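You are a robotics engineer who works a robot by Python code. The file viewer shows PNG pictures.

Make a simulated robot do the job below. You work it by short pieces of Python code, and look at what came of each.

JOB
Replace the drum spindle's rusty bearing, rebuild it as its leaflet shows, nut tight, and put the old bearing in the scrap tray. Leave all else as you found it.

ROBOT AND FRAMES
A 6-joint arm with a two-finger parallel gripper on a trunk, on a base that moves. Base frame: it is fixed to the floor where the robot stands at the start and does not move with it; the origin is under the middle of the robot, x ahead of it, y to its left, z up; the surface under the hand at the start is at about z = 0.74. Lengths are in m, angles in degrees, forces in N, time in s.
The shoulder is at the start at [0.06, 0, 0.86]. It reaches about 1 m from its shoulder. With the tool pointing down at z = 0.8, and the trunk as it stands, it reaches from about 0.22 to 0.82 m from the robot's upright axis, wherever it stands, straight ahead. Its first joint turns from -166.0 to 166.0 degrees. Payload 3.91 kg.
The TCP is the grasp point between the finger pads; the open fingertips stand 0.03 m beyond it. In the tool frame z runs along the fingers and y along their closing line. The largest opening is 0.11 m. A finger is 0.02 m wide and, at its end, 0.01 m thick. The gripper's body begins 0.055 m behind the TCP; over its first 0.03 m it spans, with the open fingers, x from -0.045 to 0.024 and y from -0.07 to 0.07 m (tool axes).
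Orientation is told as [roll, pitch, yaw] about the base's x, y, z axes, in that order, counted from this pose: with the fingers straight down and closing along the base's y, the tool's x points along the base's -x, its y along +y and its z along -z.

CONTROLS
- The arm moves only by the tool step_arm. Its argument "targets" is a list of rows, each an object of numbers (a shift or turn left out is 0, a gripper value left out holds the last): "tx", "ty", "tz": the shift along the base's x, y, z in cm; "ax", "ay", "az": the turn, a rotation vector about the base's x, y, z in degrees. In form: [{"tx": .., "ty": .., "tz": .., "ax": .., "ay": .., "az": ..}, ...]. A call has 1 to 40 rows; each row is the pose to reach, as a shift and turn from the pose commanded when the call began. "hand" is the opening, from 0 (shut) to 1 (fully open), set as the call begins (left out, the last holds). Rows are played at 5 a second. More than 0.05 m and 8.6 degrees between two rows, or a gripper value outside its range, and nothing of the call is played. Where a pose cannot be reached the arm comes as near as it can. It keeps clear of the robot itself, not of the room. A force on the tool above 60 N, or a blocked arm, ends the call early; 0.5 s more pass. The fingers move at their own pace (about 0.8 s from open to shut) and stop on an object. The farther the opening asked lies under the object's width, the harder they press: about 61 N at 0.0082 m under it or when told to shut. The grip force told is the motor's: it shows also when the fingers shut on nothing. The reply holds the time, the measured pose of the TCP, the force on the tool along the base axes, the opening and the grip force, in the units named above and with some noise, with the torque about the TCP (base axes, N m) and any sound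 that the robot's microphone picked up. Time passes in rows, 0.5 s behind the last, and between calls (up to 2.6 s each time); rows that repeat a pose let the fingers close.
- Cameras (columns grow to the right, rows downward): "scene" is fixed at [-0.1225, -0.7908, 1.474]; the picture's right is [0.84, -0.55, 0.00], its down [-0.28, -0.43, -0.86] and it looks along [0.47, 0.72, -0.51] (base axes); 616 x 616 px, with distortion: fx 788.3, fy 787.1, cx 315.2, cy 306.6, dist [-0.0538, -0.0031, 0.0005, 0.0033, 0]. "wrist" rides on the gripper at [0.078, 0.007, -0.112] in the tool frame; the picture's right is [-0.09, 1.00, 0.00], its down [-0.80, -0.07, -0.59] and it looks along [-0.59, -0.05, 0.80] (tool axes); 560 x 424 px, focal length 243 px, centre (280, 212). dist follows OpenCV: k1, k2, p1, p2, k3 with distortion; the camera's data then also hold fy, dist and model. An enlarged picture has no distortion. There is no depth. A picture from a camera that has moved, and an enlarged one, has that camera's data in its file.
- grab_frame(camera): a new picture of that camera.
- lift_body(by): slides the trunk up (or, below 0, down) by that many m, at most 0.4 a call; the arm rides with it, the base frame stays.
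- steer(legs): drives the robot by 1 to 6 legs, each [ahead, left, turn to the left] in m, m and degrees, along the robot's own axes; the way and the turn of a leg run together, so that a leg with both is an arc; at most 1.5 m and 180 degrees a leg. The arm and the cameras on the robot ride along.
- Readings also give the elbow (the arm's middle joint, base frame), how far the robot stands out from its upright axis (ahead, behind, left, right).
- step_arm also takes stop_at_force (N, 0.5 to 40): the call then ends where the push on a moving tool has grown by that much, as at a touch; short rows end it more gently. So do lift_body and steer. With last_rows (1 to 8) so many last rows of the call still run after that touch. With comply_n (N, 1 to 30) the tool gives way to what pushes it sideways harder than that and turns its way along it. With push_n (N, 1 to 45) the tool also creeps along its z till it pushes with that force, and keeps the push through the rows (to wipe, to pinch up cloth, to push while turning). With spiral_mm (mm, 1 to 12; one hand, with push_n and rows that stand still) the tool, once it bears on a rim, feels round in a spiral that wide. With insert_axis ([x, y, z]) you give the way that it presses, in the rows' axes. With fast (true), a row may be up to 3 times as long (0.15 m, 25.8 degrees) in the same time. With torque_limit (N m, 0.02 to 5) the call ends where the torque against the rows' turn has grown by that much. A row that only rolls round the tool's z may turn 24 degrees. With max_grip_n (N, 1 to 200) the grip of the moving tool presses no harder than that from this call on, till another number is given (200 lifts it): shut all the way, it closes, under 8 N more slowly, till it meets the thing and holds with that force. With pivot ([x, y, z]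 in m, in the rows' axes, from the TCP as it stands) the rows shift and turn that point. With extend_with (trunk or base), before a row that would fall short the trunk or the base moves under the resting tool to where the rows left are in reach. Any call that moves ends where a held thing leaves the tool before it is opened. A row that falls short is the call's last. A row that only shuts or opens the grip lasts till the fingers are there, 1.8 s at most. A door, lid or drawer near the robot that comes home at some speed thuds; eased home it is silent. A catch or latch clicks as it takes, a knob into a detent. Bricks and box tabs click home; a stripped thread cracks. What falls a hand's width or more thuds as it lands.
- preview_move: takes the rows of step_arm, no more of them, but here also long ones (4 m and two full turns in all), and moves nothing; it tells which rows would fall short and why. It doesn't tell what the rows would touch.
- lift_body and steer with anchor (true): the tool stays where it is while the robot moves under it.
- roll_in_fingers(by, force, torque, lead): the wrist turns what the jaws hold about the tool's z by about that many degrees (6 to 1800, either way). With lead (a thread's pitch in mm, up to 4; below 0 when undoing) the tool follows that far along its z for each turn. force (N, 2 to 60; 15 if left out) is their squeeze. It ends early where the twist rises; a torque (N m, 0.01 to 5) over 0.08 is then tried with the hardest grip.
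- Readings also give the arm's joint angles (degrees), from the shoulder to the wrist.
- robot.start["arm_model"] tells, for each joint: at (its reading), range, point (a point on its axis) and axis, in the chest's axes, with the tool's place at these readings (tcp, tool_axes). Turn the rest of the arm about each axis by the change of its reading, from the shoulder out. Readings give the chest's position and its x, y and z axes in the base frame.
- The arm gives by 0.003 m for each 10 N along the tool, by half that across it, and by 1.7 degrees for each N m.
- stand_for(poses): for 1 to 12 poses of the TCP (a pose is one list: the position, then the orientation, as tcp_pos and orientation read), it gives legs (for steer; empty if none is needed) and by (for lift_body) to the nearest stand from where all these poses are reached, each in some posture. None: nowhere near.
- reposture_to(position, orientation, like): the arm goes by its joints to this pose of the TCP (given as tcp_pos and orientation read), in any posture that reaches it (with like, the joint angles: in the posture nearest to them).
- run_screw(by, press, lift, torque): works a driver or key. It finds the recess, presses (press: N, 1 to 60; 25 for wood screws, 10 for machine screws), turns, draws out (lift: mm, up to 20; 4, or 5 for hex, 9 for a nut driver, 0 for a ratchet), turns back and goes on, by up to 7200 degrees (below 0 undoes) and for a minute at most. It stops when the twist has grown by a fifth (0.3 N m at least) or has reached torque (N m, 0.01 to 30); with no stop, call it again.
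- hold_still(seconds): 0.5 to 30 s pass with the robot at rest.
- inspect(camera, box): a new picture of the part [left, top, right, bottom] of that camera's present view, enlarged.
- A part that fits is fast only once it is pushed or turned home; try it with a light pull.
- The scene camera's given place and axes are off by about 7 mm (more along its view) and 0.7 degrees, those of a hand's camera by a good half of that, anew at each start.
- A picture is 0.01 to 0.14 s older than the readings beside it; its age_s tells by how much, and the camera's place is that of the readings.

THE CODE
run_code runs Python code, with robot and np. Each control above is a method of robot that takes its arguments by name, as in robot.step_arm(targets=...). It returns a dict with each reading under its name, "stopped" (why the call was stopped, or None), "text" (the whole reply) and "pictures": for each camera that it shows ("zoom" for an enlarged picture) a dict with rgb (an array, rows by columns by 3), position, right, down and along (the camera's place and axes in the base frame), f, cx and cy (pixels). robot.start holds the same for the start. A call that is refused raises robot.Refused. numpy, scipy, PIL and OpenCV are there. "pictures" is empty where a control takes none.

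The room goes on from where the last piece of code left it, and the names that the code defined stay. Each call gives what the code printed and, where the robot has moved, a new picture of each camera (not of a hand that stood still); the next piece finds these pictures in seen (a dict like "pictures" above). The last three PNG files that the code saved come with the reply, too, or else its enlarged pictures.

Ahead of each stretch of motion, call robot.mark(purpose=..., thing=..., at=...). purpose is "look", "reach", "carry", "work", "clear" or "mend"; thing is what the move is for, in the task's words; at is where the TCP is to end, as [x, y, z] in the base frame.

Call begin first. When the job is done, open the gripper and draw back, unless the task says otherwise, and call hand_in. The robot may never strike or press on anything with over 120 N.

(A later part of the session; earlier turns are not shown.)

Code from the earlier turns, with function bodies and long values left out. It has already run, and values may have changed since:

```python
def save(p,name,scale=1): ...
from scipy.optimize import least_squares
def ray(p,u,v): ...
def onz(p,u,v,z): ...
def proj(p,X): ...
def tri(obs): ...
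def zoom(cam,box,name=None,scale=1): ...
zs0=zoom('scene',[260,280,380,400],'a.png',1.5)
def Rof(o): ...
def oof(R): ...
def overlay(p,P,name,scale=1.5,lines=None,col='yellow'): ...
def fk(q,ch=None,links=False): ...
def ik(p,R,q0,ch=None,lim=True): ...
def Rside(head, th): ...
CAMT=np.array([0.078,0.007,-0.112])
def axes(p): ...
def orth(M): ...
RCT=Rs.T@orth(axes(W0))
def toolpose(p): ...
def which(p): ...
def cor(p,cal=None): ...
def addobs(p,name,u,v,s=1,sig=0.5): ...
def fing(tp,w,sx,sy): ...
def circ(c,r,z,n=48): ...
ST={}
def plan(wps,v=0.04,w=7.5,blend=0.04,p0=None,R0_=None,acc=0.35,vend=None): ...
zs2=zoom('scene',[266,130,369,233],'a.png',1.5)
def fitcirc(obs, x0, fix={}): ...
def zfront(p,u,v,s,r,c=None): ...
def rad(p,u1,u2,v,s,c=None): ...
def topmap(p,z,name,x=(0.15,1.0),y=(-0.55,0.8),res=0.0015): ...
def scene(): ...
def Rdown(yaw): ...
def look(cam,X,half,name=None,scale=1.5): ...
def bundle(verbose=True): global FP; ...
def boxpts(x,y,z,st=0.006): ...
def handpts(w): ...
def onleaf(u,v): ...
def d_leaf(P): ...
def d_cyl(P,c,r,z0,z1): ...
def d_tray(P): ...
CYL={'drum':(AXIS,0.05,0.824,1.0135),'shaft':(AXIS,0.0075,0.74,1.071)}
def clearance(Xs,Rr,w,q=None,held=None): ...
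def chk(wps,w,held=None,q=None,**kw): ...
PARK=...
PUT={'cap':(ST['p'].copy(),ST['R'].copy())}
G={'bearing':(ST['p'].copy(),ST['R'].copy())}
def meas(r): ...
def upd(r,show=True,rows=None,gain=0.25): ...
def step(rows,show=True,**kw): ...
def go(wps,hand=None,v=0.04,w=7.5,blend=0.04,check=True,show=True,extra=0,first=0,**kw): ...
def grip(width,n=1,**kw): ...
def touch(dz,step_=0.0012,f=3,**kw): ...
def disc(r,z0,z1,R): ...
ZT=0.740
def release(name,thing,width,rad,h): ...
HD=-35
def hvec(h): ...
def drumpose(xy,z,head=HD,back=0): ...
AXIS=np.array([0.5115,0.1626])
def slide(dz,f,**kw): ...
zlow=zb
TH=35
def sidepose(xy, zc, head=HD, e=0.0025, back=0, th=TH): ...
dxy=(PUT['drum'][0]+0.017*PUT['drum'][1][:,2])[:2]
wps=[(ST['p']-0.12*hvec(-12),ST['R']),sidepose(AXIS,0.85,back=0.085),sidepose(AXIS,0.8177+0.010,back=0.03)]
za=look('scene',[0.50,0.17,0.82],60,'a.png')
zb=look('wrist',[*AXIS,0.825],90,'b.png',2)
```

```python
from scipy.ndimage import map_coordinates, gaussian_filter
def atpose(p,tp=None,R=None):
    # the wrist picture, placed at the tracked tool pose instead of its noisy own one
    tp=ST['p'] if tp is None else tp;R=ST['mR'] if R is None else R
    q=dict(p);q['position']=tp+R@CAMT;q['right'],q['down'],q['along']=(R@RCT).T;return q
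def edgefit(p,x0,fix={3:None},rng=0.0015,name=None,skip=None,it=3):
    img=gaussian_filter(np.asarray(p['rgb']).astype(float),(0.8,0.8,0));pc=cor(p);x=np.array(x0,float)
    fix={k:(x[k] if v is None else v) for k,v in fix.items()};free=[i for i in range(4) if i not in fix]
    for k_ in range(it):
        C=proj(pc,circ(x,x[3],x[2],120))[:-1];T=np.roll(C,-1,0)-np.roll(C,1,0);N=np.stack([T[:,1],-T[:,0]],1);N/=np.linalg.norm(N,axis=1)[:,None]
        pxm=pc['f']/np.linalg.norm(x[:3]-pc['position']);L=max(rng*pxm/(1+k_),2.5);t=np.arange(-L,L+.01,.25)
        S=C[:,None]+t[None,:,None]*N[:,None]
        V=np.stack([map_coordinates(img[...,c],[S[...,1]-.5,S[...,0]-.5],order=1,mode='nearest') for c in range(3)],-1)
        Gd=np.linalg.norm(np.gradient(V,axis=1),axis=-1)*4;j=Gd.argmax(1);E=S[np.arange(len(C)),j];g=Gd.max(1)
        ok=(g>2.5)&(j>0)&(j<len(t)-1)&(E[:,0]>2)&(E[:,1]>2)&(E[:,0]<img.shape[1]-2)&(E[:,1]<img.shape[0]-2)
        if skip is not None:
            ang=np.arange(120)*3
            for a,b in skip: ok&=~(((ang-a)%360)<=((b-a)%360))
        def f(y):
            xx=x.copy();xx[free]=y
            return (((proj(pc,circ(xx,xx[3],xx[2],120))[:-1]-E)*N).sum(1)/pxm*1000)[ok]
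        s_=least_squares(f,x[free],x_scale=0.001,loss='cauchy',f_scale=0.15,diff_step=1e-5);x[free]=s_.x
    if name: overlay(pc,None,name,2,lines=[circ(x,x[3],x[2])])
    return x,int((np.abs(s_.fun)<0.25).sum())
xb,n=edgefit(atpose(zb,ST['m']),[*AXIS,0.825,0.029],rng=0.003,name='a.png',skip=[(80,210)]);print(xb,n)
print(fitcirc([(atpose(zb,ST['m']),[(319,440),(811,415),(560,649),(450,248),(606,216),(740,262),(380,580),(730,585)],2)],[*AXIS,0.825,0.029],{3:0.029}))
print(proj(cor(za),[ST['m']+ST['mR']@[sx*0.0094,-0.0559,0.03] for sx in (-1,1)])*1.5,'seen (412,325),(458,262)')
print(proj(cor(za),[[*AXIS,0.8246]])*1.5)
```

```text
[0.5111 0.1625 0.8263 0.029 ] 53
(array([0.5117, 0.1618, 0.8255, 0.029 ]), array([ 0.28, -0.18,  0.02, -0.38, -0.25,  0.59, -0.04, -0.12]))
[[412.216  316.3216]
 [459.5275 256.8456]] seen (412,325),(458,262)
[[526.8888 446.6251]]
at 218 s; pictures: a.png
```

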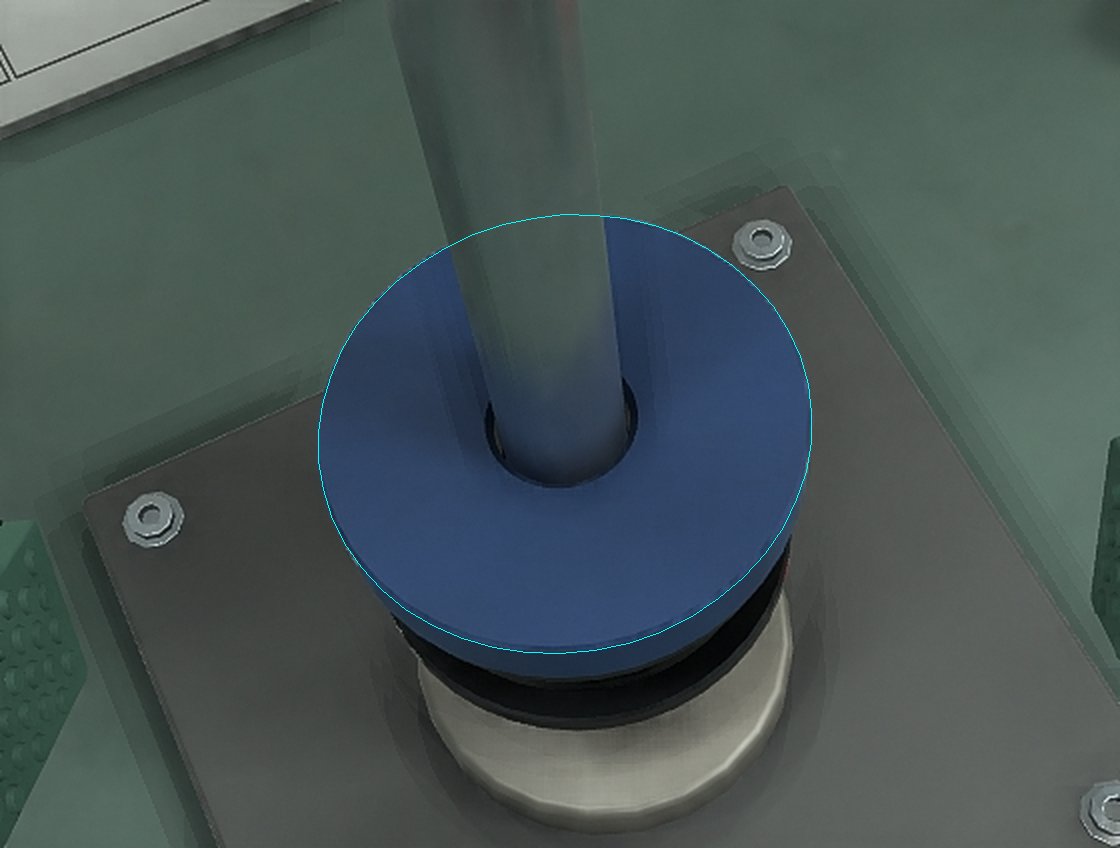

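```python
AXIS=np.array([0.5114,0.1626])
r=go([sidepose(AXIS,0.8183)],v=0.015,hand=0.072/0.11)
za=look('scene',[0.50,0.17,0.82],52,'a.png')
r=grip(0.0)
G['blue2']=(ST['m'].copy(),ST['R'].copy())
zc=look('scene',[0.50,0.17,0.82],52,'b.png');zb=look('wrist',[*AXIS,0.825],90,'c.png',2)
```

```text
t 219.6 stopped: None 
  meas [0.4977 0.1728 0.8422] err mm [-0.1  0.7 -1.1] ori [ -0.15  55.07 144.89] F [0.1, -0.8, -0.6] T [-0.03, 0.02, 0.04] w 0.0718 grip 0.0 q [-44.1, 32.5, 0.0, 113.4, -76.7, 55.9, -41.6]
t 220.8 stopped: None 
  meas [0.4978 0.1729 0.843 ] err mm [-0.   0.6  0. ] ori [  0.18  55.24 145.15] F [-0.3, -0.3, 1.5] T [0.02, -0.04, 0.05] w 0.0557 grip 60.2 q [-44.1, 32.4, 0.0, 113.4, -76.7, 56.1, -41.7]
   {'mean force': [0.12, -0.03, 0.67]}
at 221 s; pictures: scene, wrist, a.png, b.png, c.png
```

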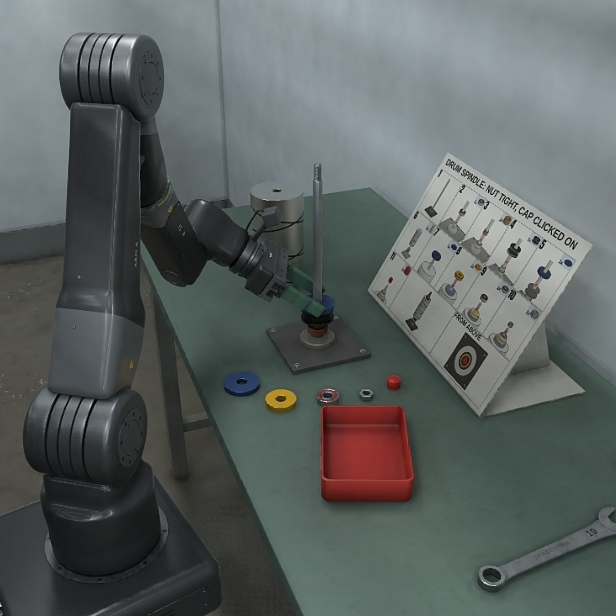

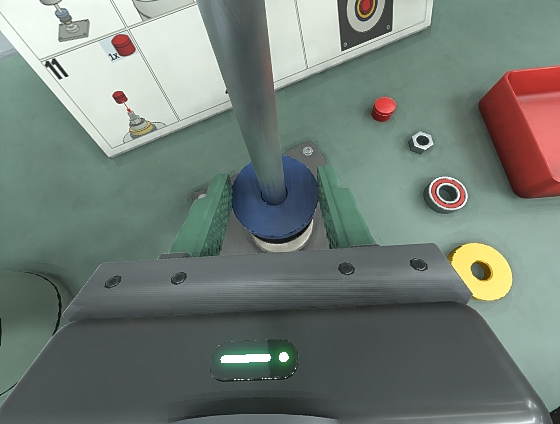

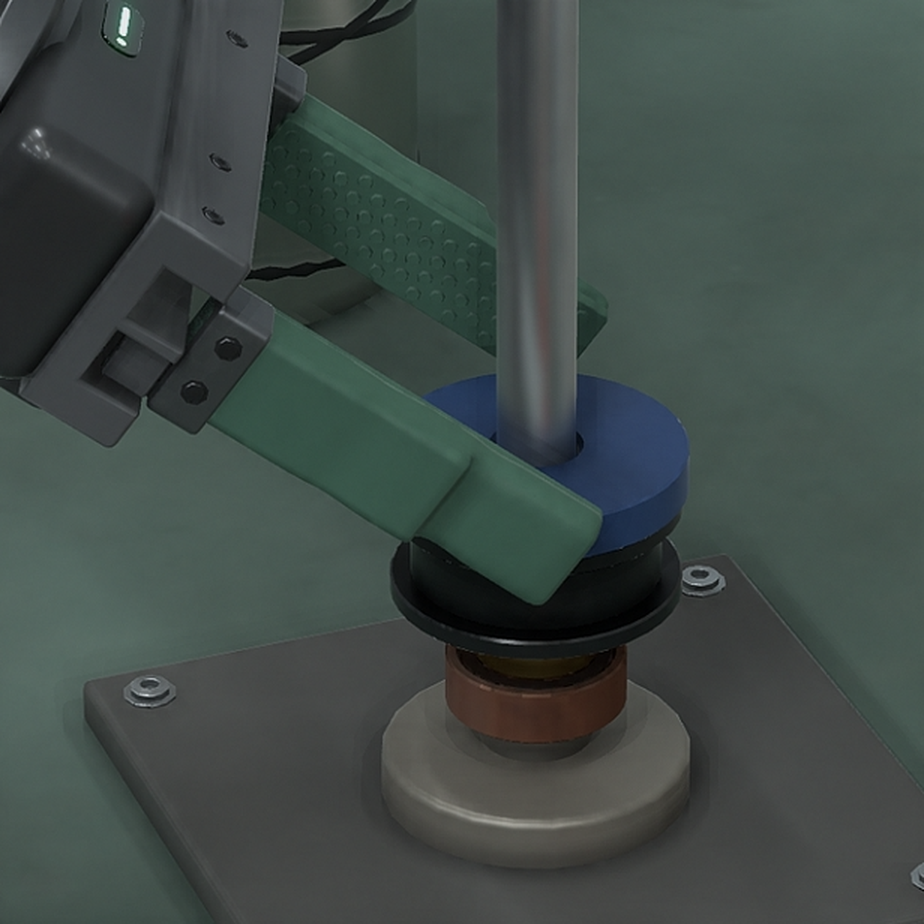

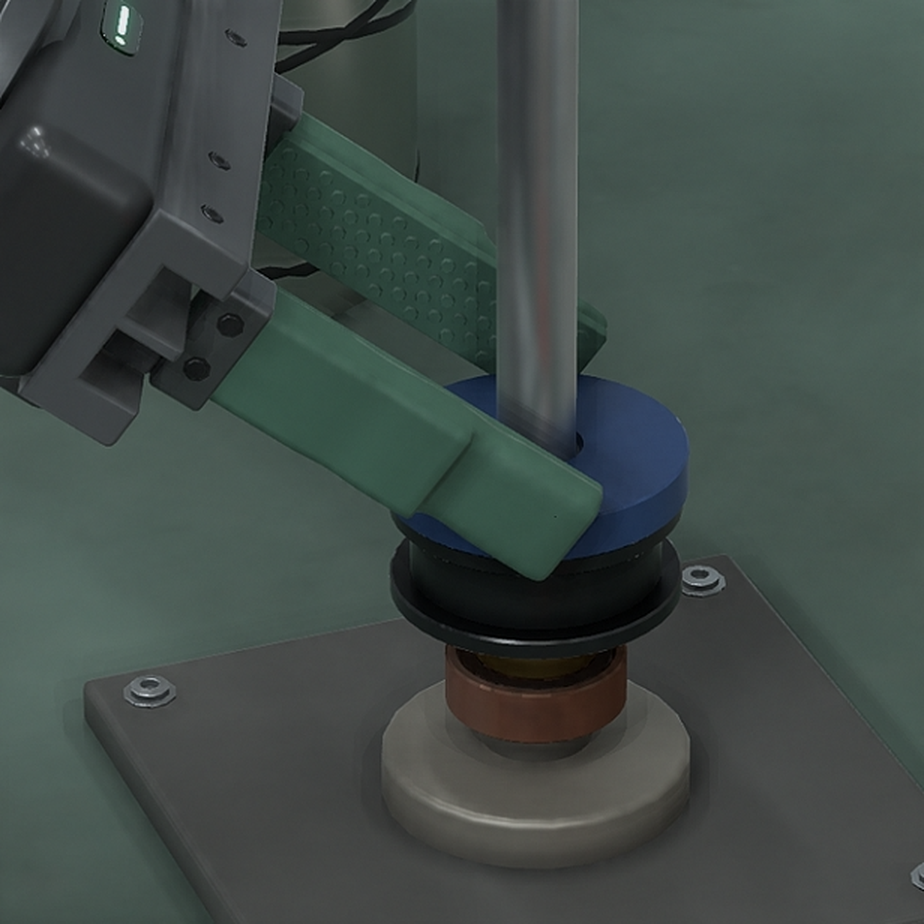

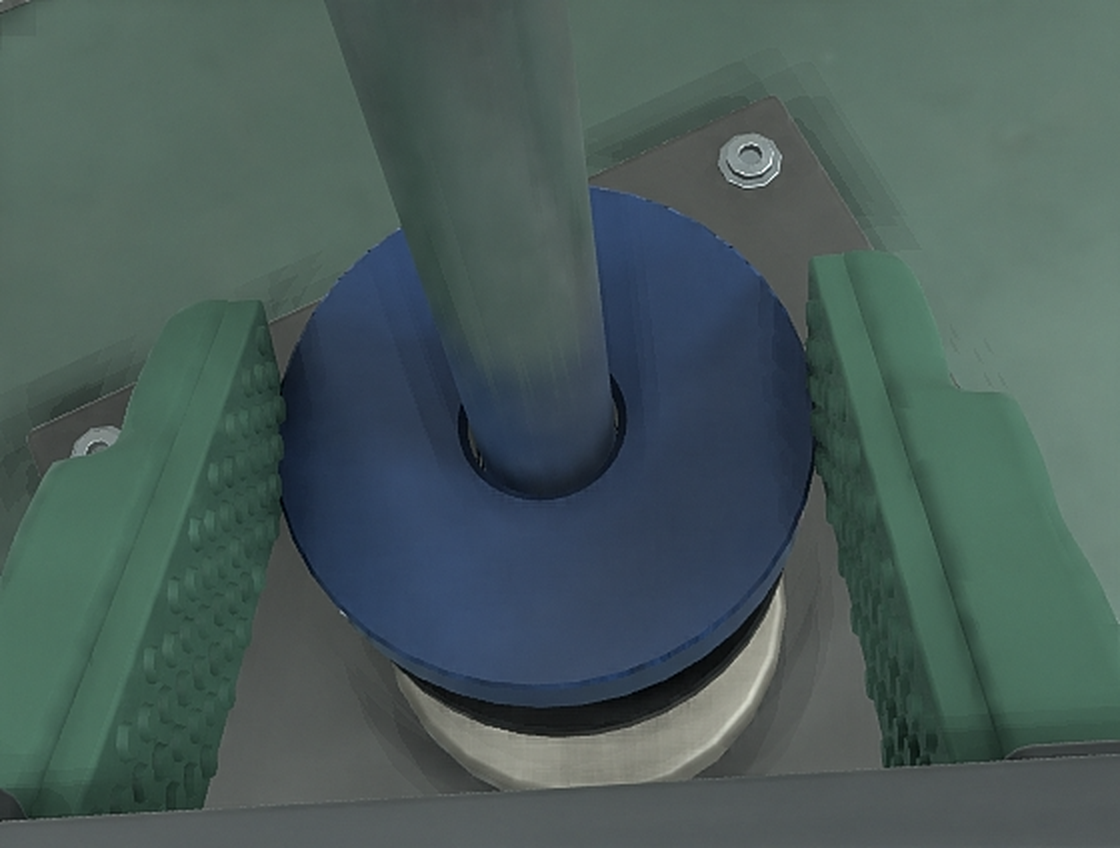

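```python
PARK['blue2']=np.array([0.45,0.50]);PARK['pulley']=np.array([0.43,0.40]);PARK['sleeve']=np.array([0.40,0.31])
robot.mark(purpose='carry',thing='lower blue disc',at=[*sidepose(PARK['blue2'],0.741,-5)[0]])
r=slide(0.272,8)
za=look('scene',[0.50,0.17,1.08],52,'a.png');zb=look('wrist',[*AXIS,1.09],90,'b.png',2)
```

```text
t 232.4 stopped: None 
  meas [0.4977 0.1723 1.1141] err mm [-0.  -0.1 -1. ] ori [  0.35  55.1  145.3 ] F [-0.6, 0.0, -0.5] T [-0.04, -0.03, 0.01] w 0.0557 grip 60.5 q [-47.1, 12.7, 0.0, 87.4, -56.3, 77.9, -86.1]
at 232 s; pictures: scene, wrist, a.png, b.png
```

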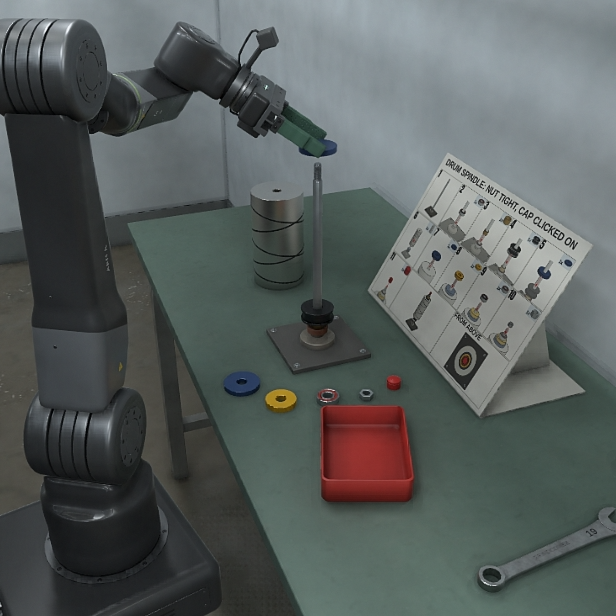

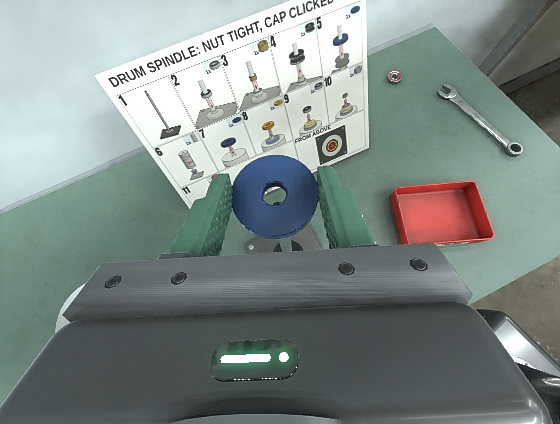

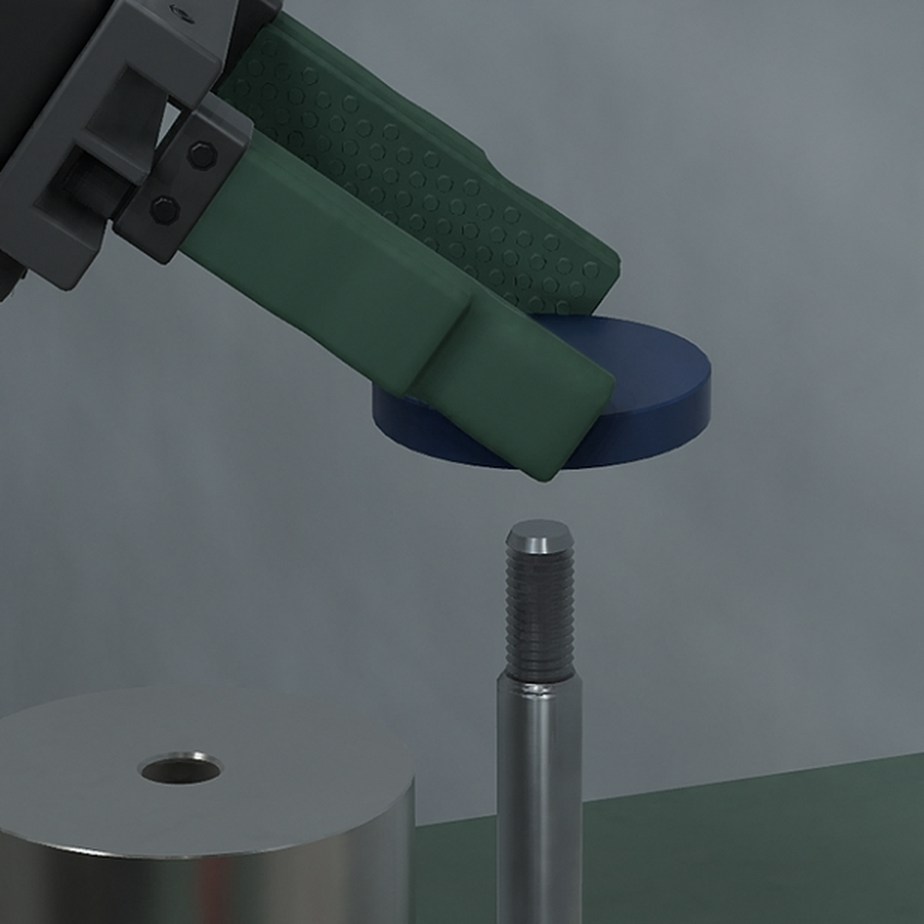

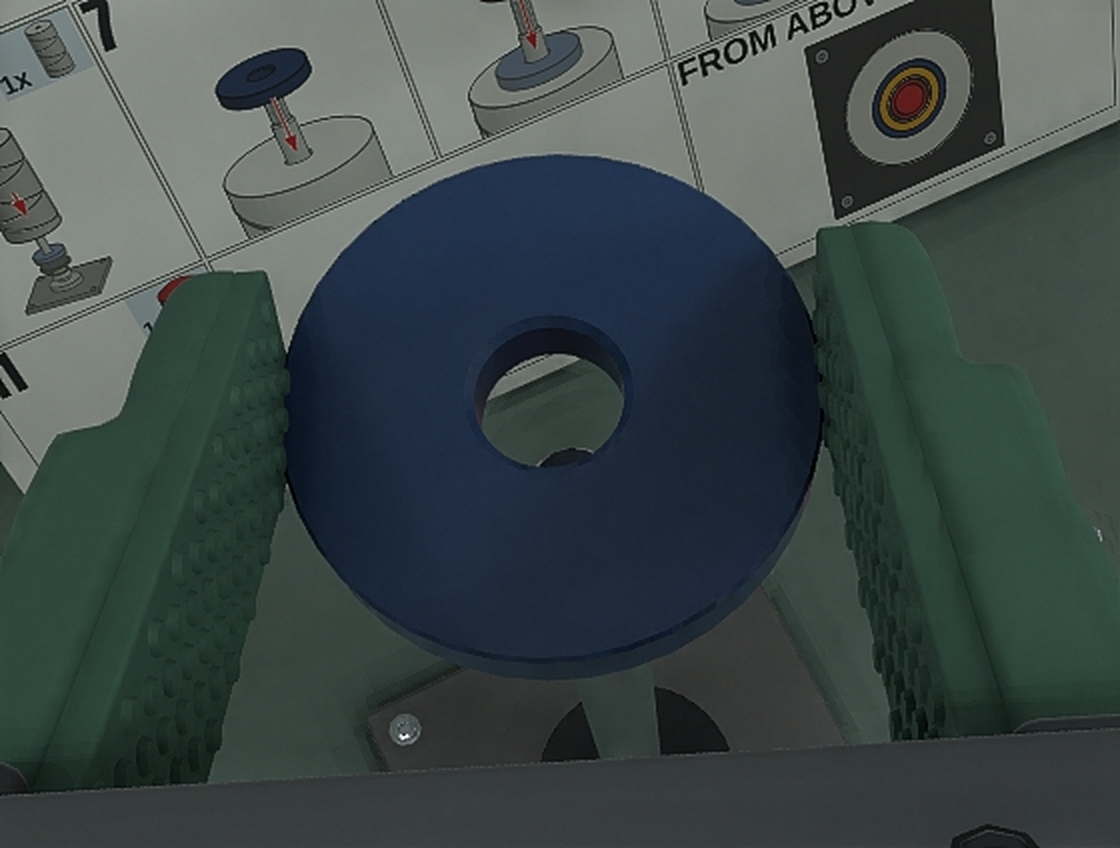

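```python
REF={'blue2':dict(p=ST['p'].copy(),R=ST['R'].copy(),m=ST['m'].copy(),za=za,zb=zb)}
PARK['blue2']=np.array([0.44,0.48]);PARK['pulley']=np.array([0.41,0.39]);PARK['sleeve']=np.array([0.385,0.30])
HP=-15
def heldside(r,h,th=TH,c=0.001,e=0.0025):
    p,R=sidepose((0,0),c,0,e,0,th)
    return (np.vstack([circ((0,0),r,z,16) for z in (0,h)])-p)@R
CYL['stack']=(AXIS,0.029,0.74,0.817)
wps=[sidepose(PARK['blue2'],1.092,-22),sidepose(PARK['blue2'],0.747,HP)]
chk(wps,0.058,held=heldside(0.029,0.009),blend=0.22)
robot.mark(purpose='carry',thing='lower blue disc',at=[*sidepose(PARK['blue2'],0.741,HP)[0]])
r=go(wps,blend=0.22)
assert r['stopped'] is None
r=touch(-0.011)
za=look('scene',[*PARK['blue2'],0.76],52,'a.png');zb=look('wrist',[*PARK['blue2'],0.749],90,'b.png',2)
```

```text
17 rows
clear mm: {'held-table': 6, 'finger-table': 7, 'held-shaft': 17, 'finger-shaft': 22, 'body-table': 30} 
 q min [-72.  13.   0.  69. -67.  62. -86.   0.] max [-48.4  54.    0.   86.3 -55.1  86.8 -48.3   0. ]
t 236.4 stopped: None 
  meas [0.4243 0.4845 0.7724] err mm [0.3 0.2 0.4] ori [  0.2   54.93 165.33] F [0.6, 0.1, 0.1] T [0.0, 0.02, -0.01] w 0.055 grip 59.8 q [-71.7, 53.8, 0.0, 84.8, -67.3, 62.4, -48.2]
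t 238.6 stopped: stopped in row 8: the force on the tool changed by as much as was asked; the commanded pose now lies on the row's line, as far along as the tool got 
  meas [0.4237 0.4843 0.7673] err mm [-0.3 -0.1  0. ] ori [  0.48  54.86 165.55] F [0.3, 0.6, 0.1] T [0.03, -0.01, 0.02] w 0.055 grip 58.9 q [-71.7, 54.4, 0.0, 84.9, -67.6, 62.1, -47.5]
at 239 s; pictures: scene, wrist, a.png, b.png
```

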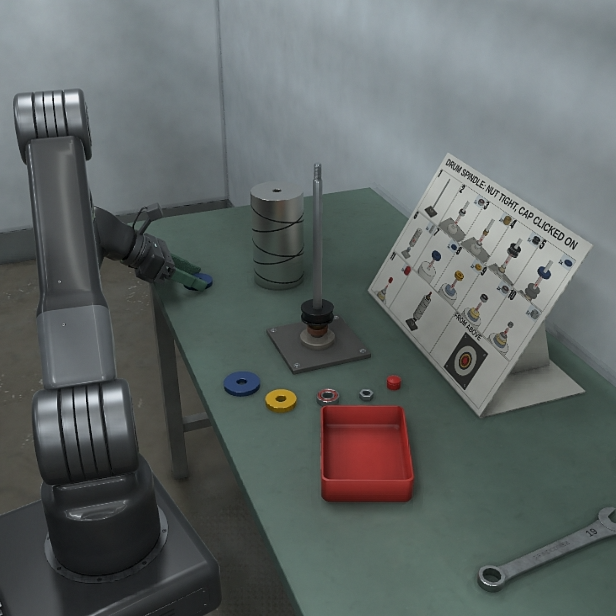

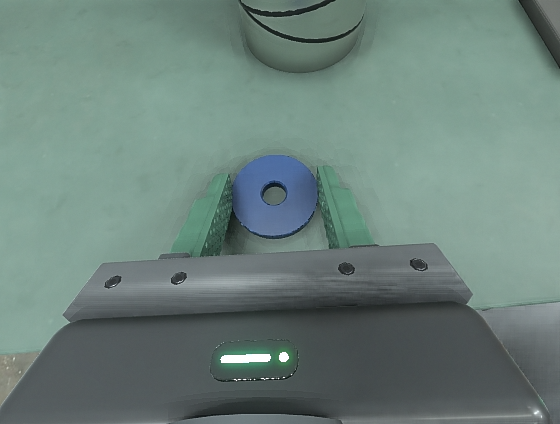

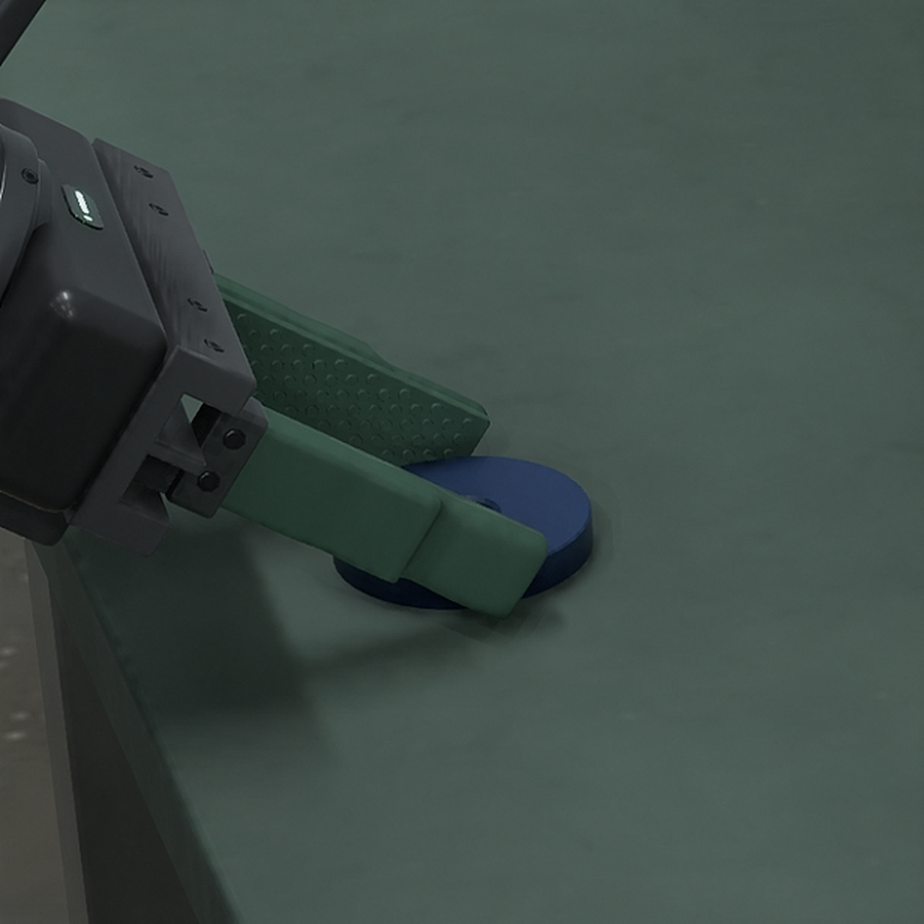

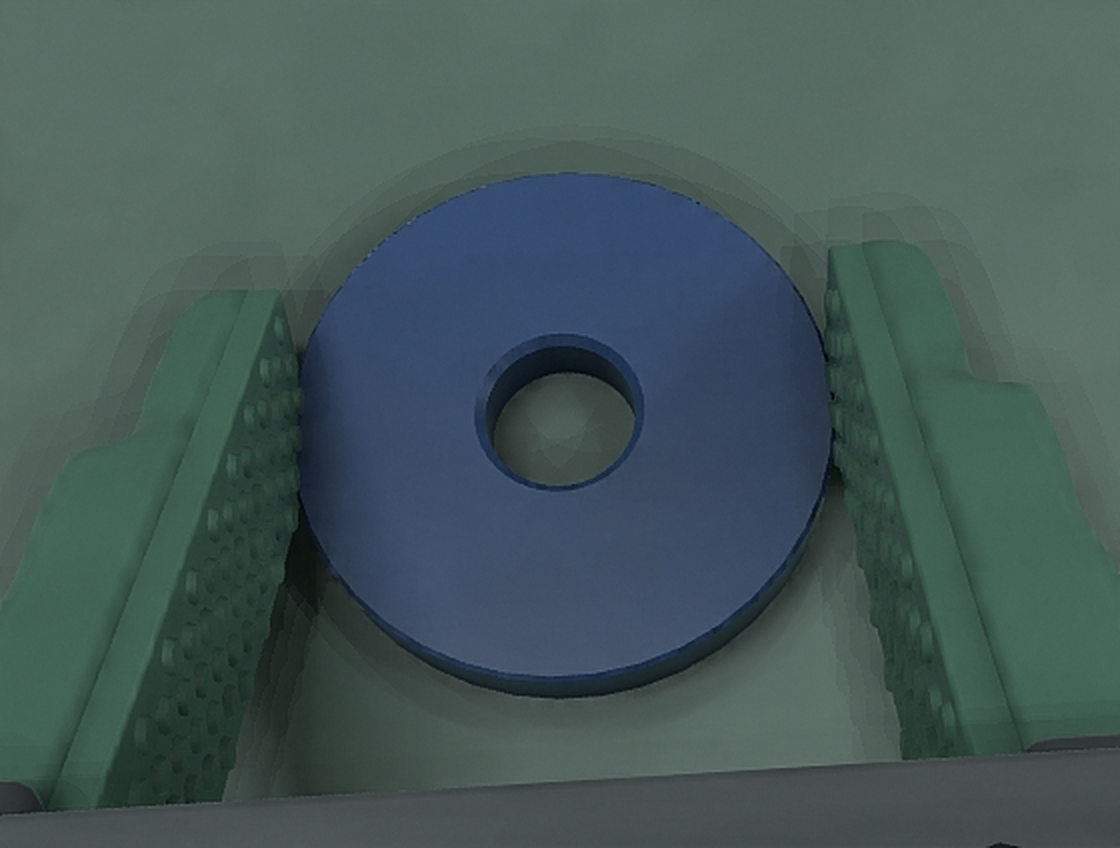

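```python
release('blue2','lower blue disc',0.072,0.029,0.009);CYL['blue2']=(PARK['blue2'],0.029,ZT,ZT+0.009)
wps=[(ST['p']+[0,0,0.06]-0.02*hvec(HP),ST['R']),sidepose(AXIS,0.815,back=0.085),sidepose(AXIS,0.7968,e=0.0012)]
chk(wps,0.072,blend=[0.04,0.04],v=[0.03,0.04,0.02])
robot.mark(purpose='reach',thing='pulley',at=[*wps[-1][0]])
r=go(wps,blend=[0.04,0.04],v=[0.03,0.04,0.02])
za=look('scene',[0.50,0.17,0.81],52,'a.png');zb=look('wrist',[*AXIS,0.817],90,'b.png',2)
print(edgefit(atpose(zb,ST['m']),[*AXIS,0.8167,0.028],rng=0.002,skip=[(80,210)]))
```

```text
t 239.3 stopped: None 
  meas [0.4239 0.4847 0.7663] err mm [ 0.   0.3 -1. ] ori [ -0.1   55.   165.05] F [-0.3, -0.5, 0.1] T [0.02, 0.03, 0.01] w 0.0723 grip 0.0 q [-71.6, 54.4, 0.0, 85.0, -67.8, 62.1, -47.2]
   {'mean force': [-0.06, -0.27, 0.13]}
15 rows
clear mm: {'finger-stack': 7, 'finger-blue2': 8, 'finger-table': 13, 'finger-shaft': 28, 'body-table': 36, 'cam-shaft': 39, 'body-shaft': 42} 
 q min [-73.  33.   0.  84. -79.  55. -52.   0.] max [-43.8  53.4   0.  114.7 -63.4  66.3 -38.2   0. ]
t 242.7 stopped: None 
  meas [0.4966 0.1731 0.8196] err mm [-0.1  0.2 -2.2] ori [ -0.04  55.18 144.96] F [-0.3, 0.3, -0.6] T [0.02, 0.01, 0.01] w 0.0723 grip 0.1 q [-43.9, 35.2, 0.0, 114.3, -79.2, 55.1, -37.3]
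(array([0.5117, 0.1626, 0.8158, 0.028 ]), 62)
at 243 s; pictures: scene, wrist, a.png, b.png
```

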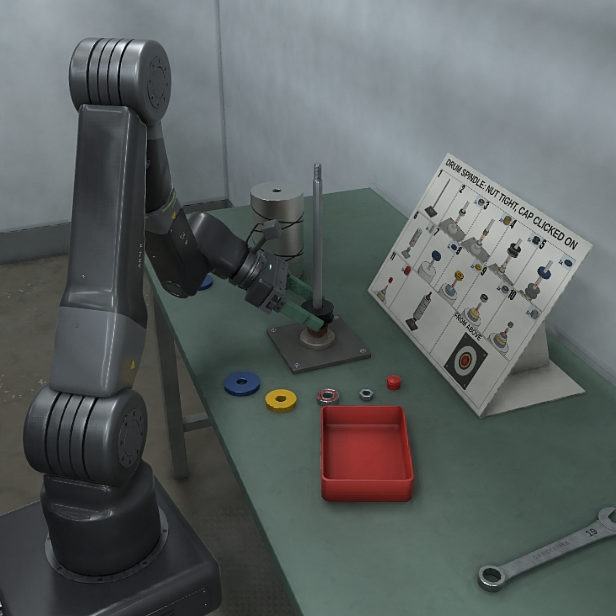

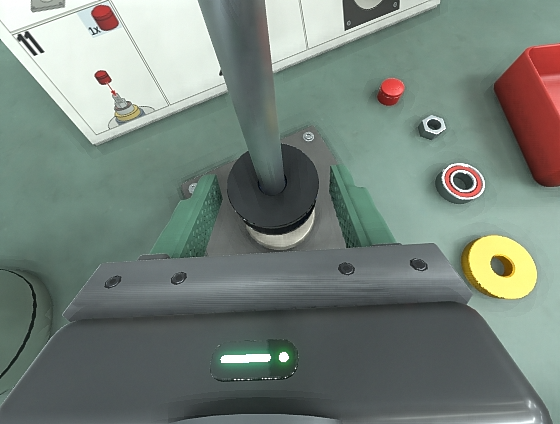

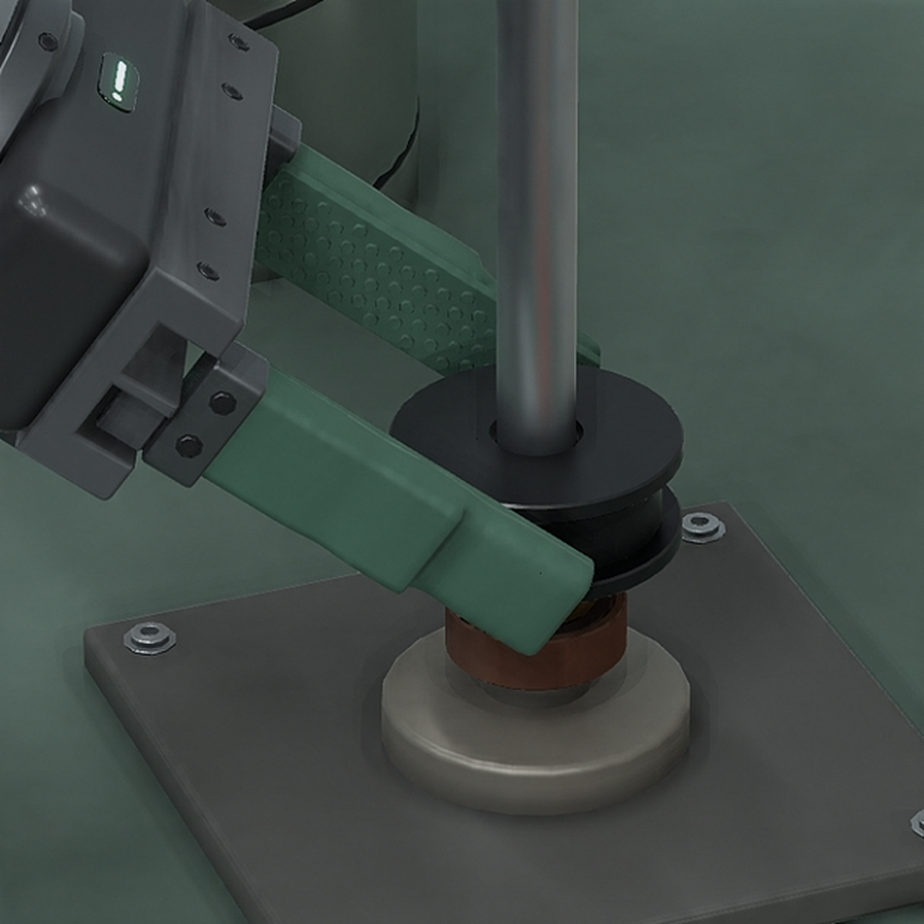

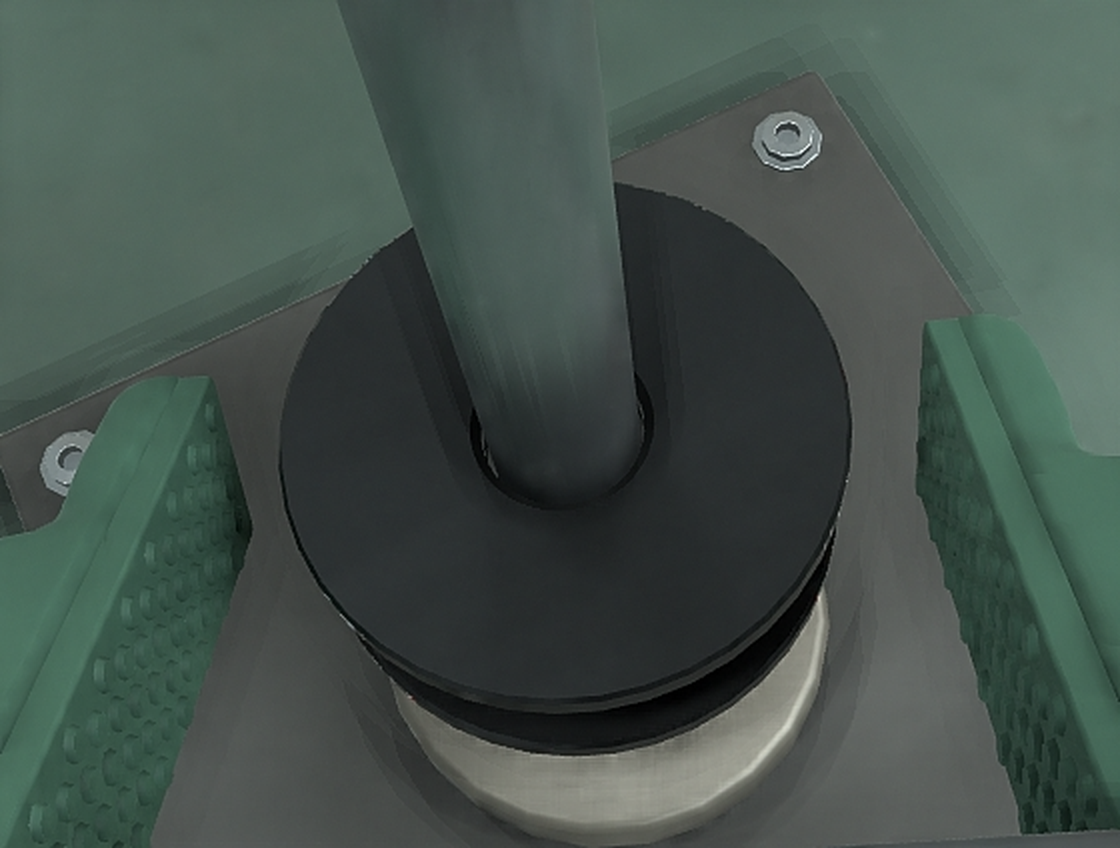

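```python
r=grip(0.0)
G['pulley']=(ST['m'].copy(),ST['R'].copy())
assert 0.052<r['gripper_width']<0.057
robot.mark(purpose='carry',thing='pulley',at=[*sidepose(PARK['pulley'],0.741,HP)[0]])
r=slide(0.293,8)
za=look('scene',[0.50,0.17,1.08],52,'a.png');zb=look('wrist',[*AXIS,1.10],90,'b.png',2);zlow=look('scene',[*AXIS,0.785],52,'c.png')
```

```text
t 243.8 stopped: None 
  meas [0.4964 0.1733 0.8202] err mm [-0.2  0.4 -1.1] ori [  0.15  55.3  145.2 ] F [-0.1, 1.0, 2.3] T [-0.01, -0.07, 0.02] w 0.0548 grip 60.7 q [-44.0, 35.3, 0.0, 114.3, -79.3, 55.3, -37.3]
   {'mean force': [0.48, 0.31, 1.55]}
t 256.2 stopped: None 
  meas [0.4963 0.1736 1.1139] err mm [-0.3  0.6 -0.1] ori [  0.18  55.2  145.11] F [0.7, 0.9, -1.5] T [0.02, 0.0, -0.01] w 0.0548 grip 61.3 q [-47.3, 12.7, 0.0, 87.6, -56.4, 78.0, -85.9]
at 256 s; pictures: scene, wrist, a.png, b.png, c.png
```

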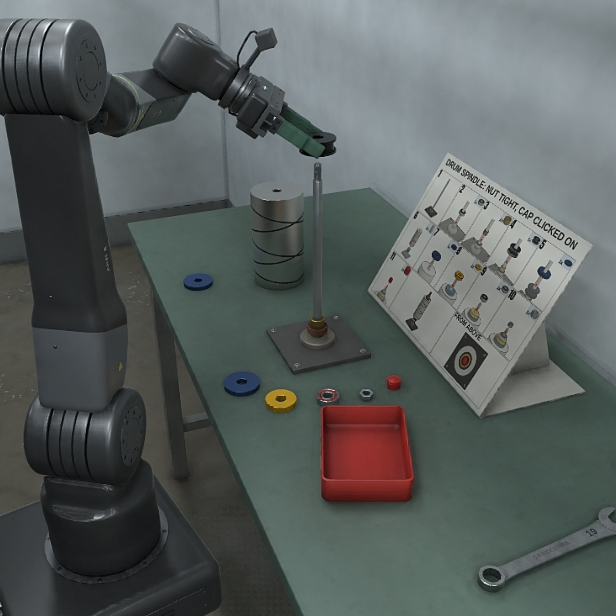

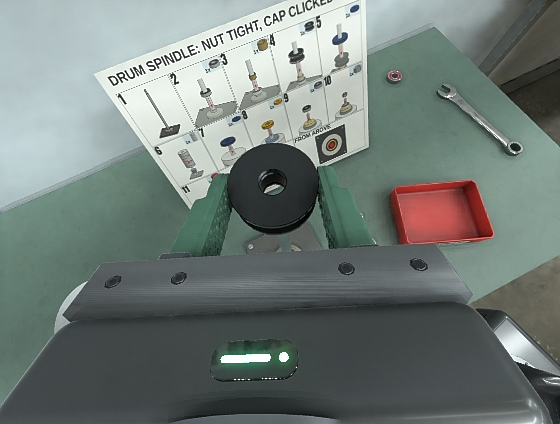

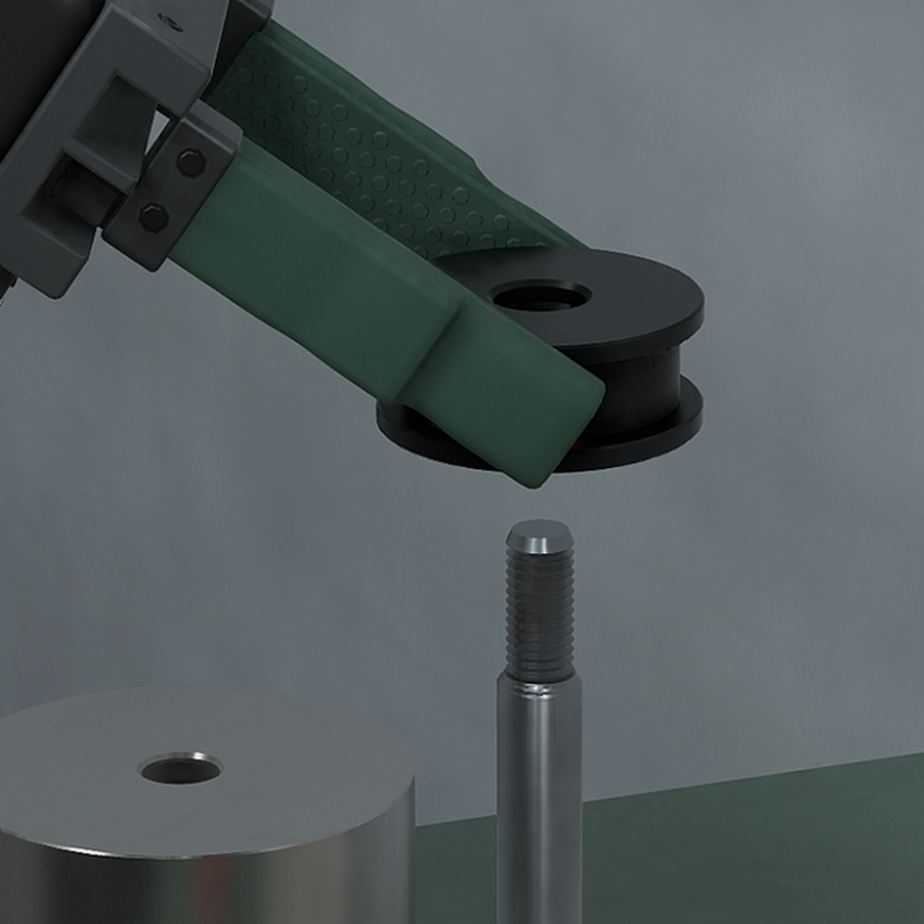

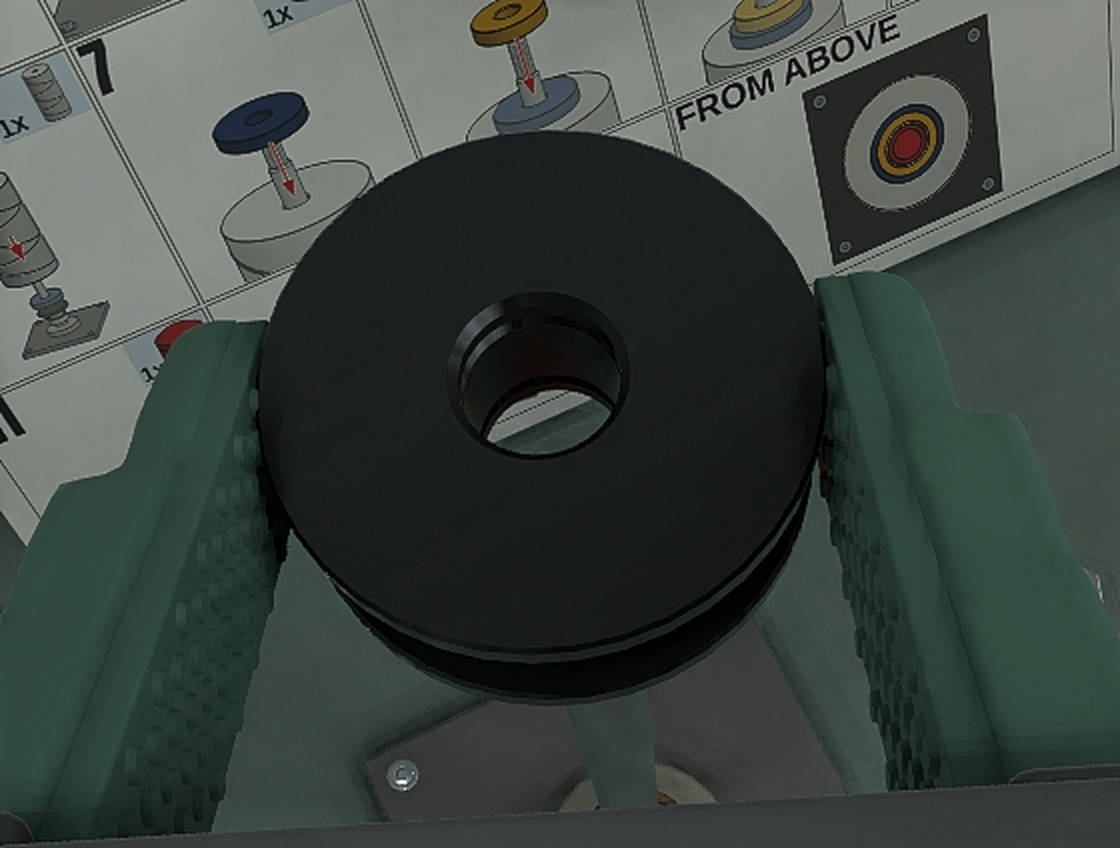

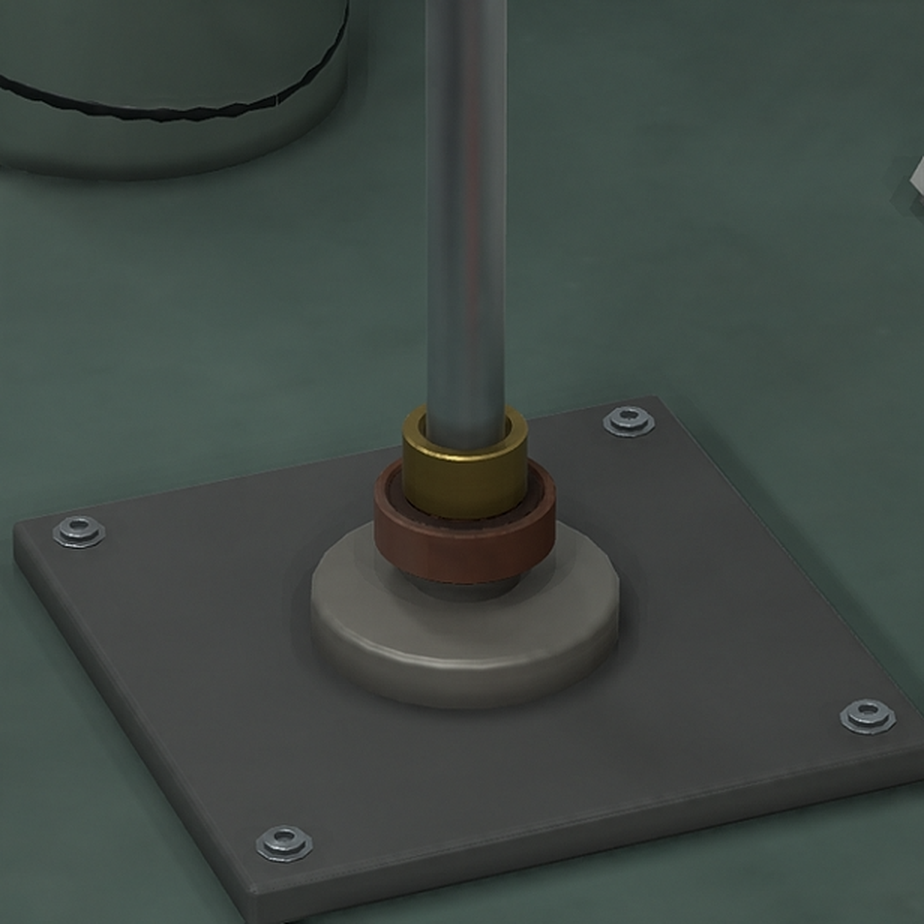

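```python
REF['pulley']=dict(p=ST['p'].copy(),R=ST['R'].copy(),m=ST['m'].copy(),za=za,zb=zb)
for n,u1,u2,v,vt,vb in [('sleeve',402,528,445,460,519),('rusty',373,556,510,536,583)]:
    D,off=rad(zlow,u1,u2,v,1.5);print(n,'dia',round(D,4),'off',round(off,4),'top',round(zfront(zlow,466,vt,1.5,D/2),4),'bot',round(zfront(zlow,466,vb,1.5,D/2),4))
CYL['stack']=(AXIS,0.0175,0.74,0.78);CYL['boss']=(AXIS,0.03,0.74,0.759)
wps=[sidepose(PARK['pulley'],1.092,-22,e=0.0012),sidepose(PARK['pulley'],0.746,HP,e=0.0012)]
chk(wps,0.056,held=heldside(0.028,0.021),blend=0.18)
r=go(wps,blend=0.18)
assert r['stopped'] is None
r=touch(-0.011)
za=look('scene',[*PARK['pulley'],0.76],52,'a.png');zb=look('wrist',[*PARK['pulley'],0.76],90,'b.png',2)
```

```text
sleeve dia 0.0242 off 0.0 top 0.7931 bot 0.78
rusty dia 0.0353 off -0.0 top 0.7796 bot 0.769
16 rows
clear mm: {'held-table': 5, 'finger-table': 6, 'held-shaft': 17, 'finger-shaft': 23, 'finger-blue2': 27, 'body-table': 29, 'held-blue2': 38} 
 q min [-73.  13.   0.  82. -74.  58. -86.   0.] max [-48.7  46.4   0.  103.2 -55.3  84.7 -36.5   0. ]
t 259.8 stopped: None 
  meas [0.3926 0.3947 0.7706] err mm [-0.1  0.  -0.4] ori [  0.36  54.88 165.3 ] F [-0.8, 0.9, -0.7] T [0.02, 0.01, 0.04] w 0.0548 grip 61.2 q [-71.1, 46.3, 0.0, 103.5, -73.5, 58.3, -36.2]
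t 261.6 stopped: stopped in row 7: the force on the tool changed by as much as was asked; the commanded pose now lies on the row's line, as far along as the tool got 
  meas [0.3918 0.3937 0.7668] err mm [-0.9 -0.9  0. ] ori [  0.28  54.79 165.3 ] F [-0.2, 0.0, -1.0] T [-0.01, 0.01, 0.06] w 0.0548 grip 61.5 q [-71.0, 46.8, 0.0, 103.4, -73.8, 58.1, -35.7]
at 262 s; pictures: scene, wrist, a.png, b.png
```

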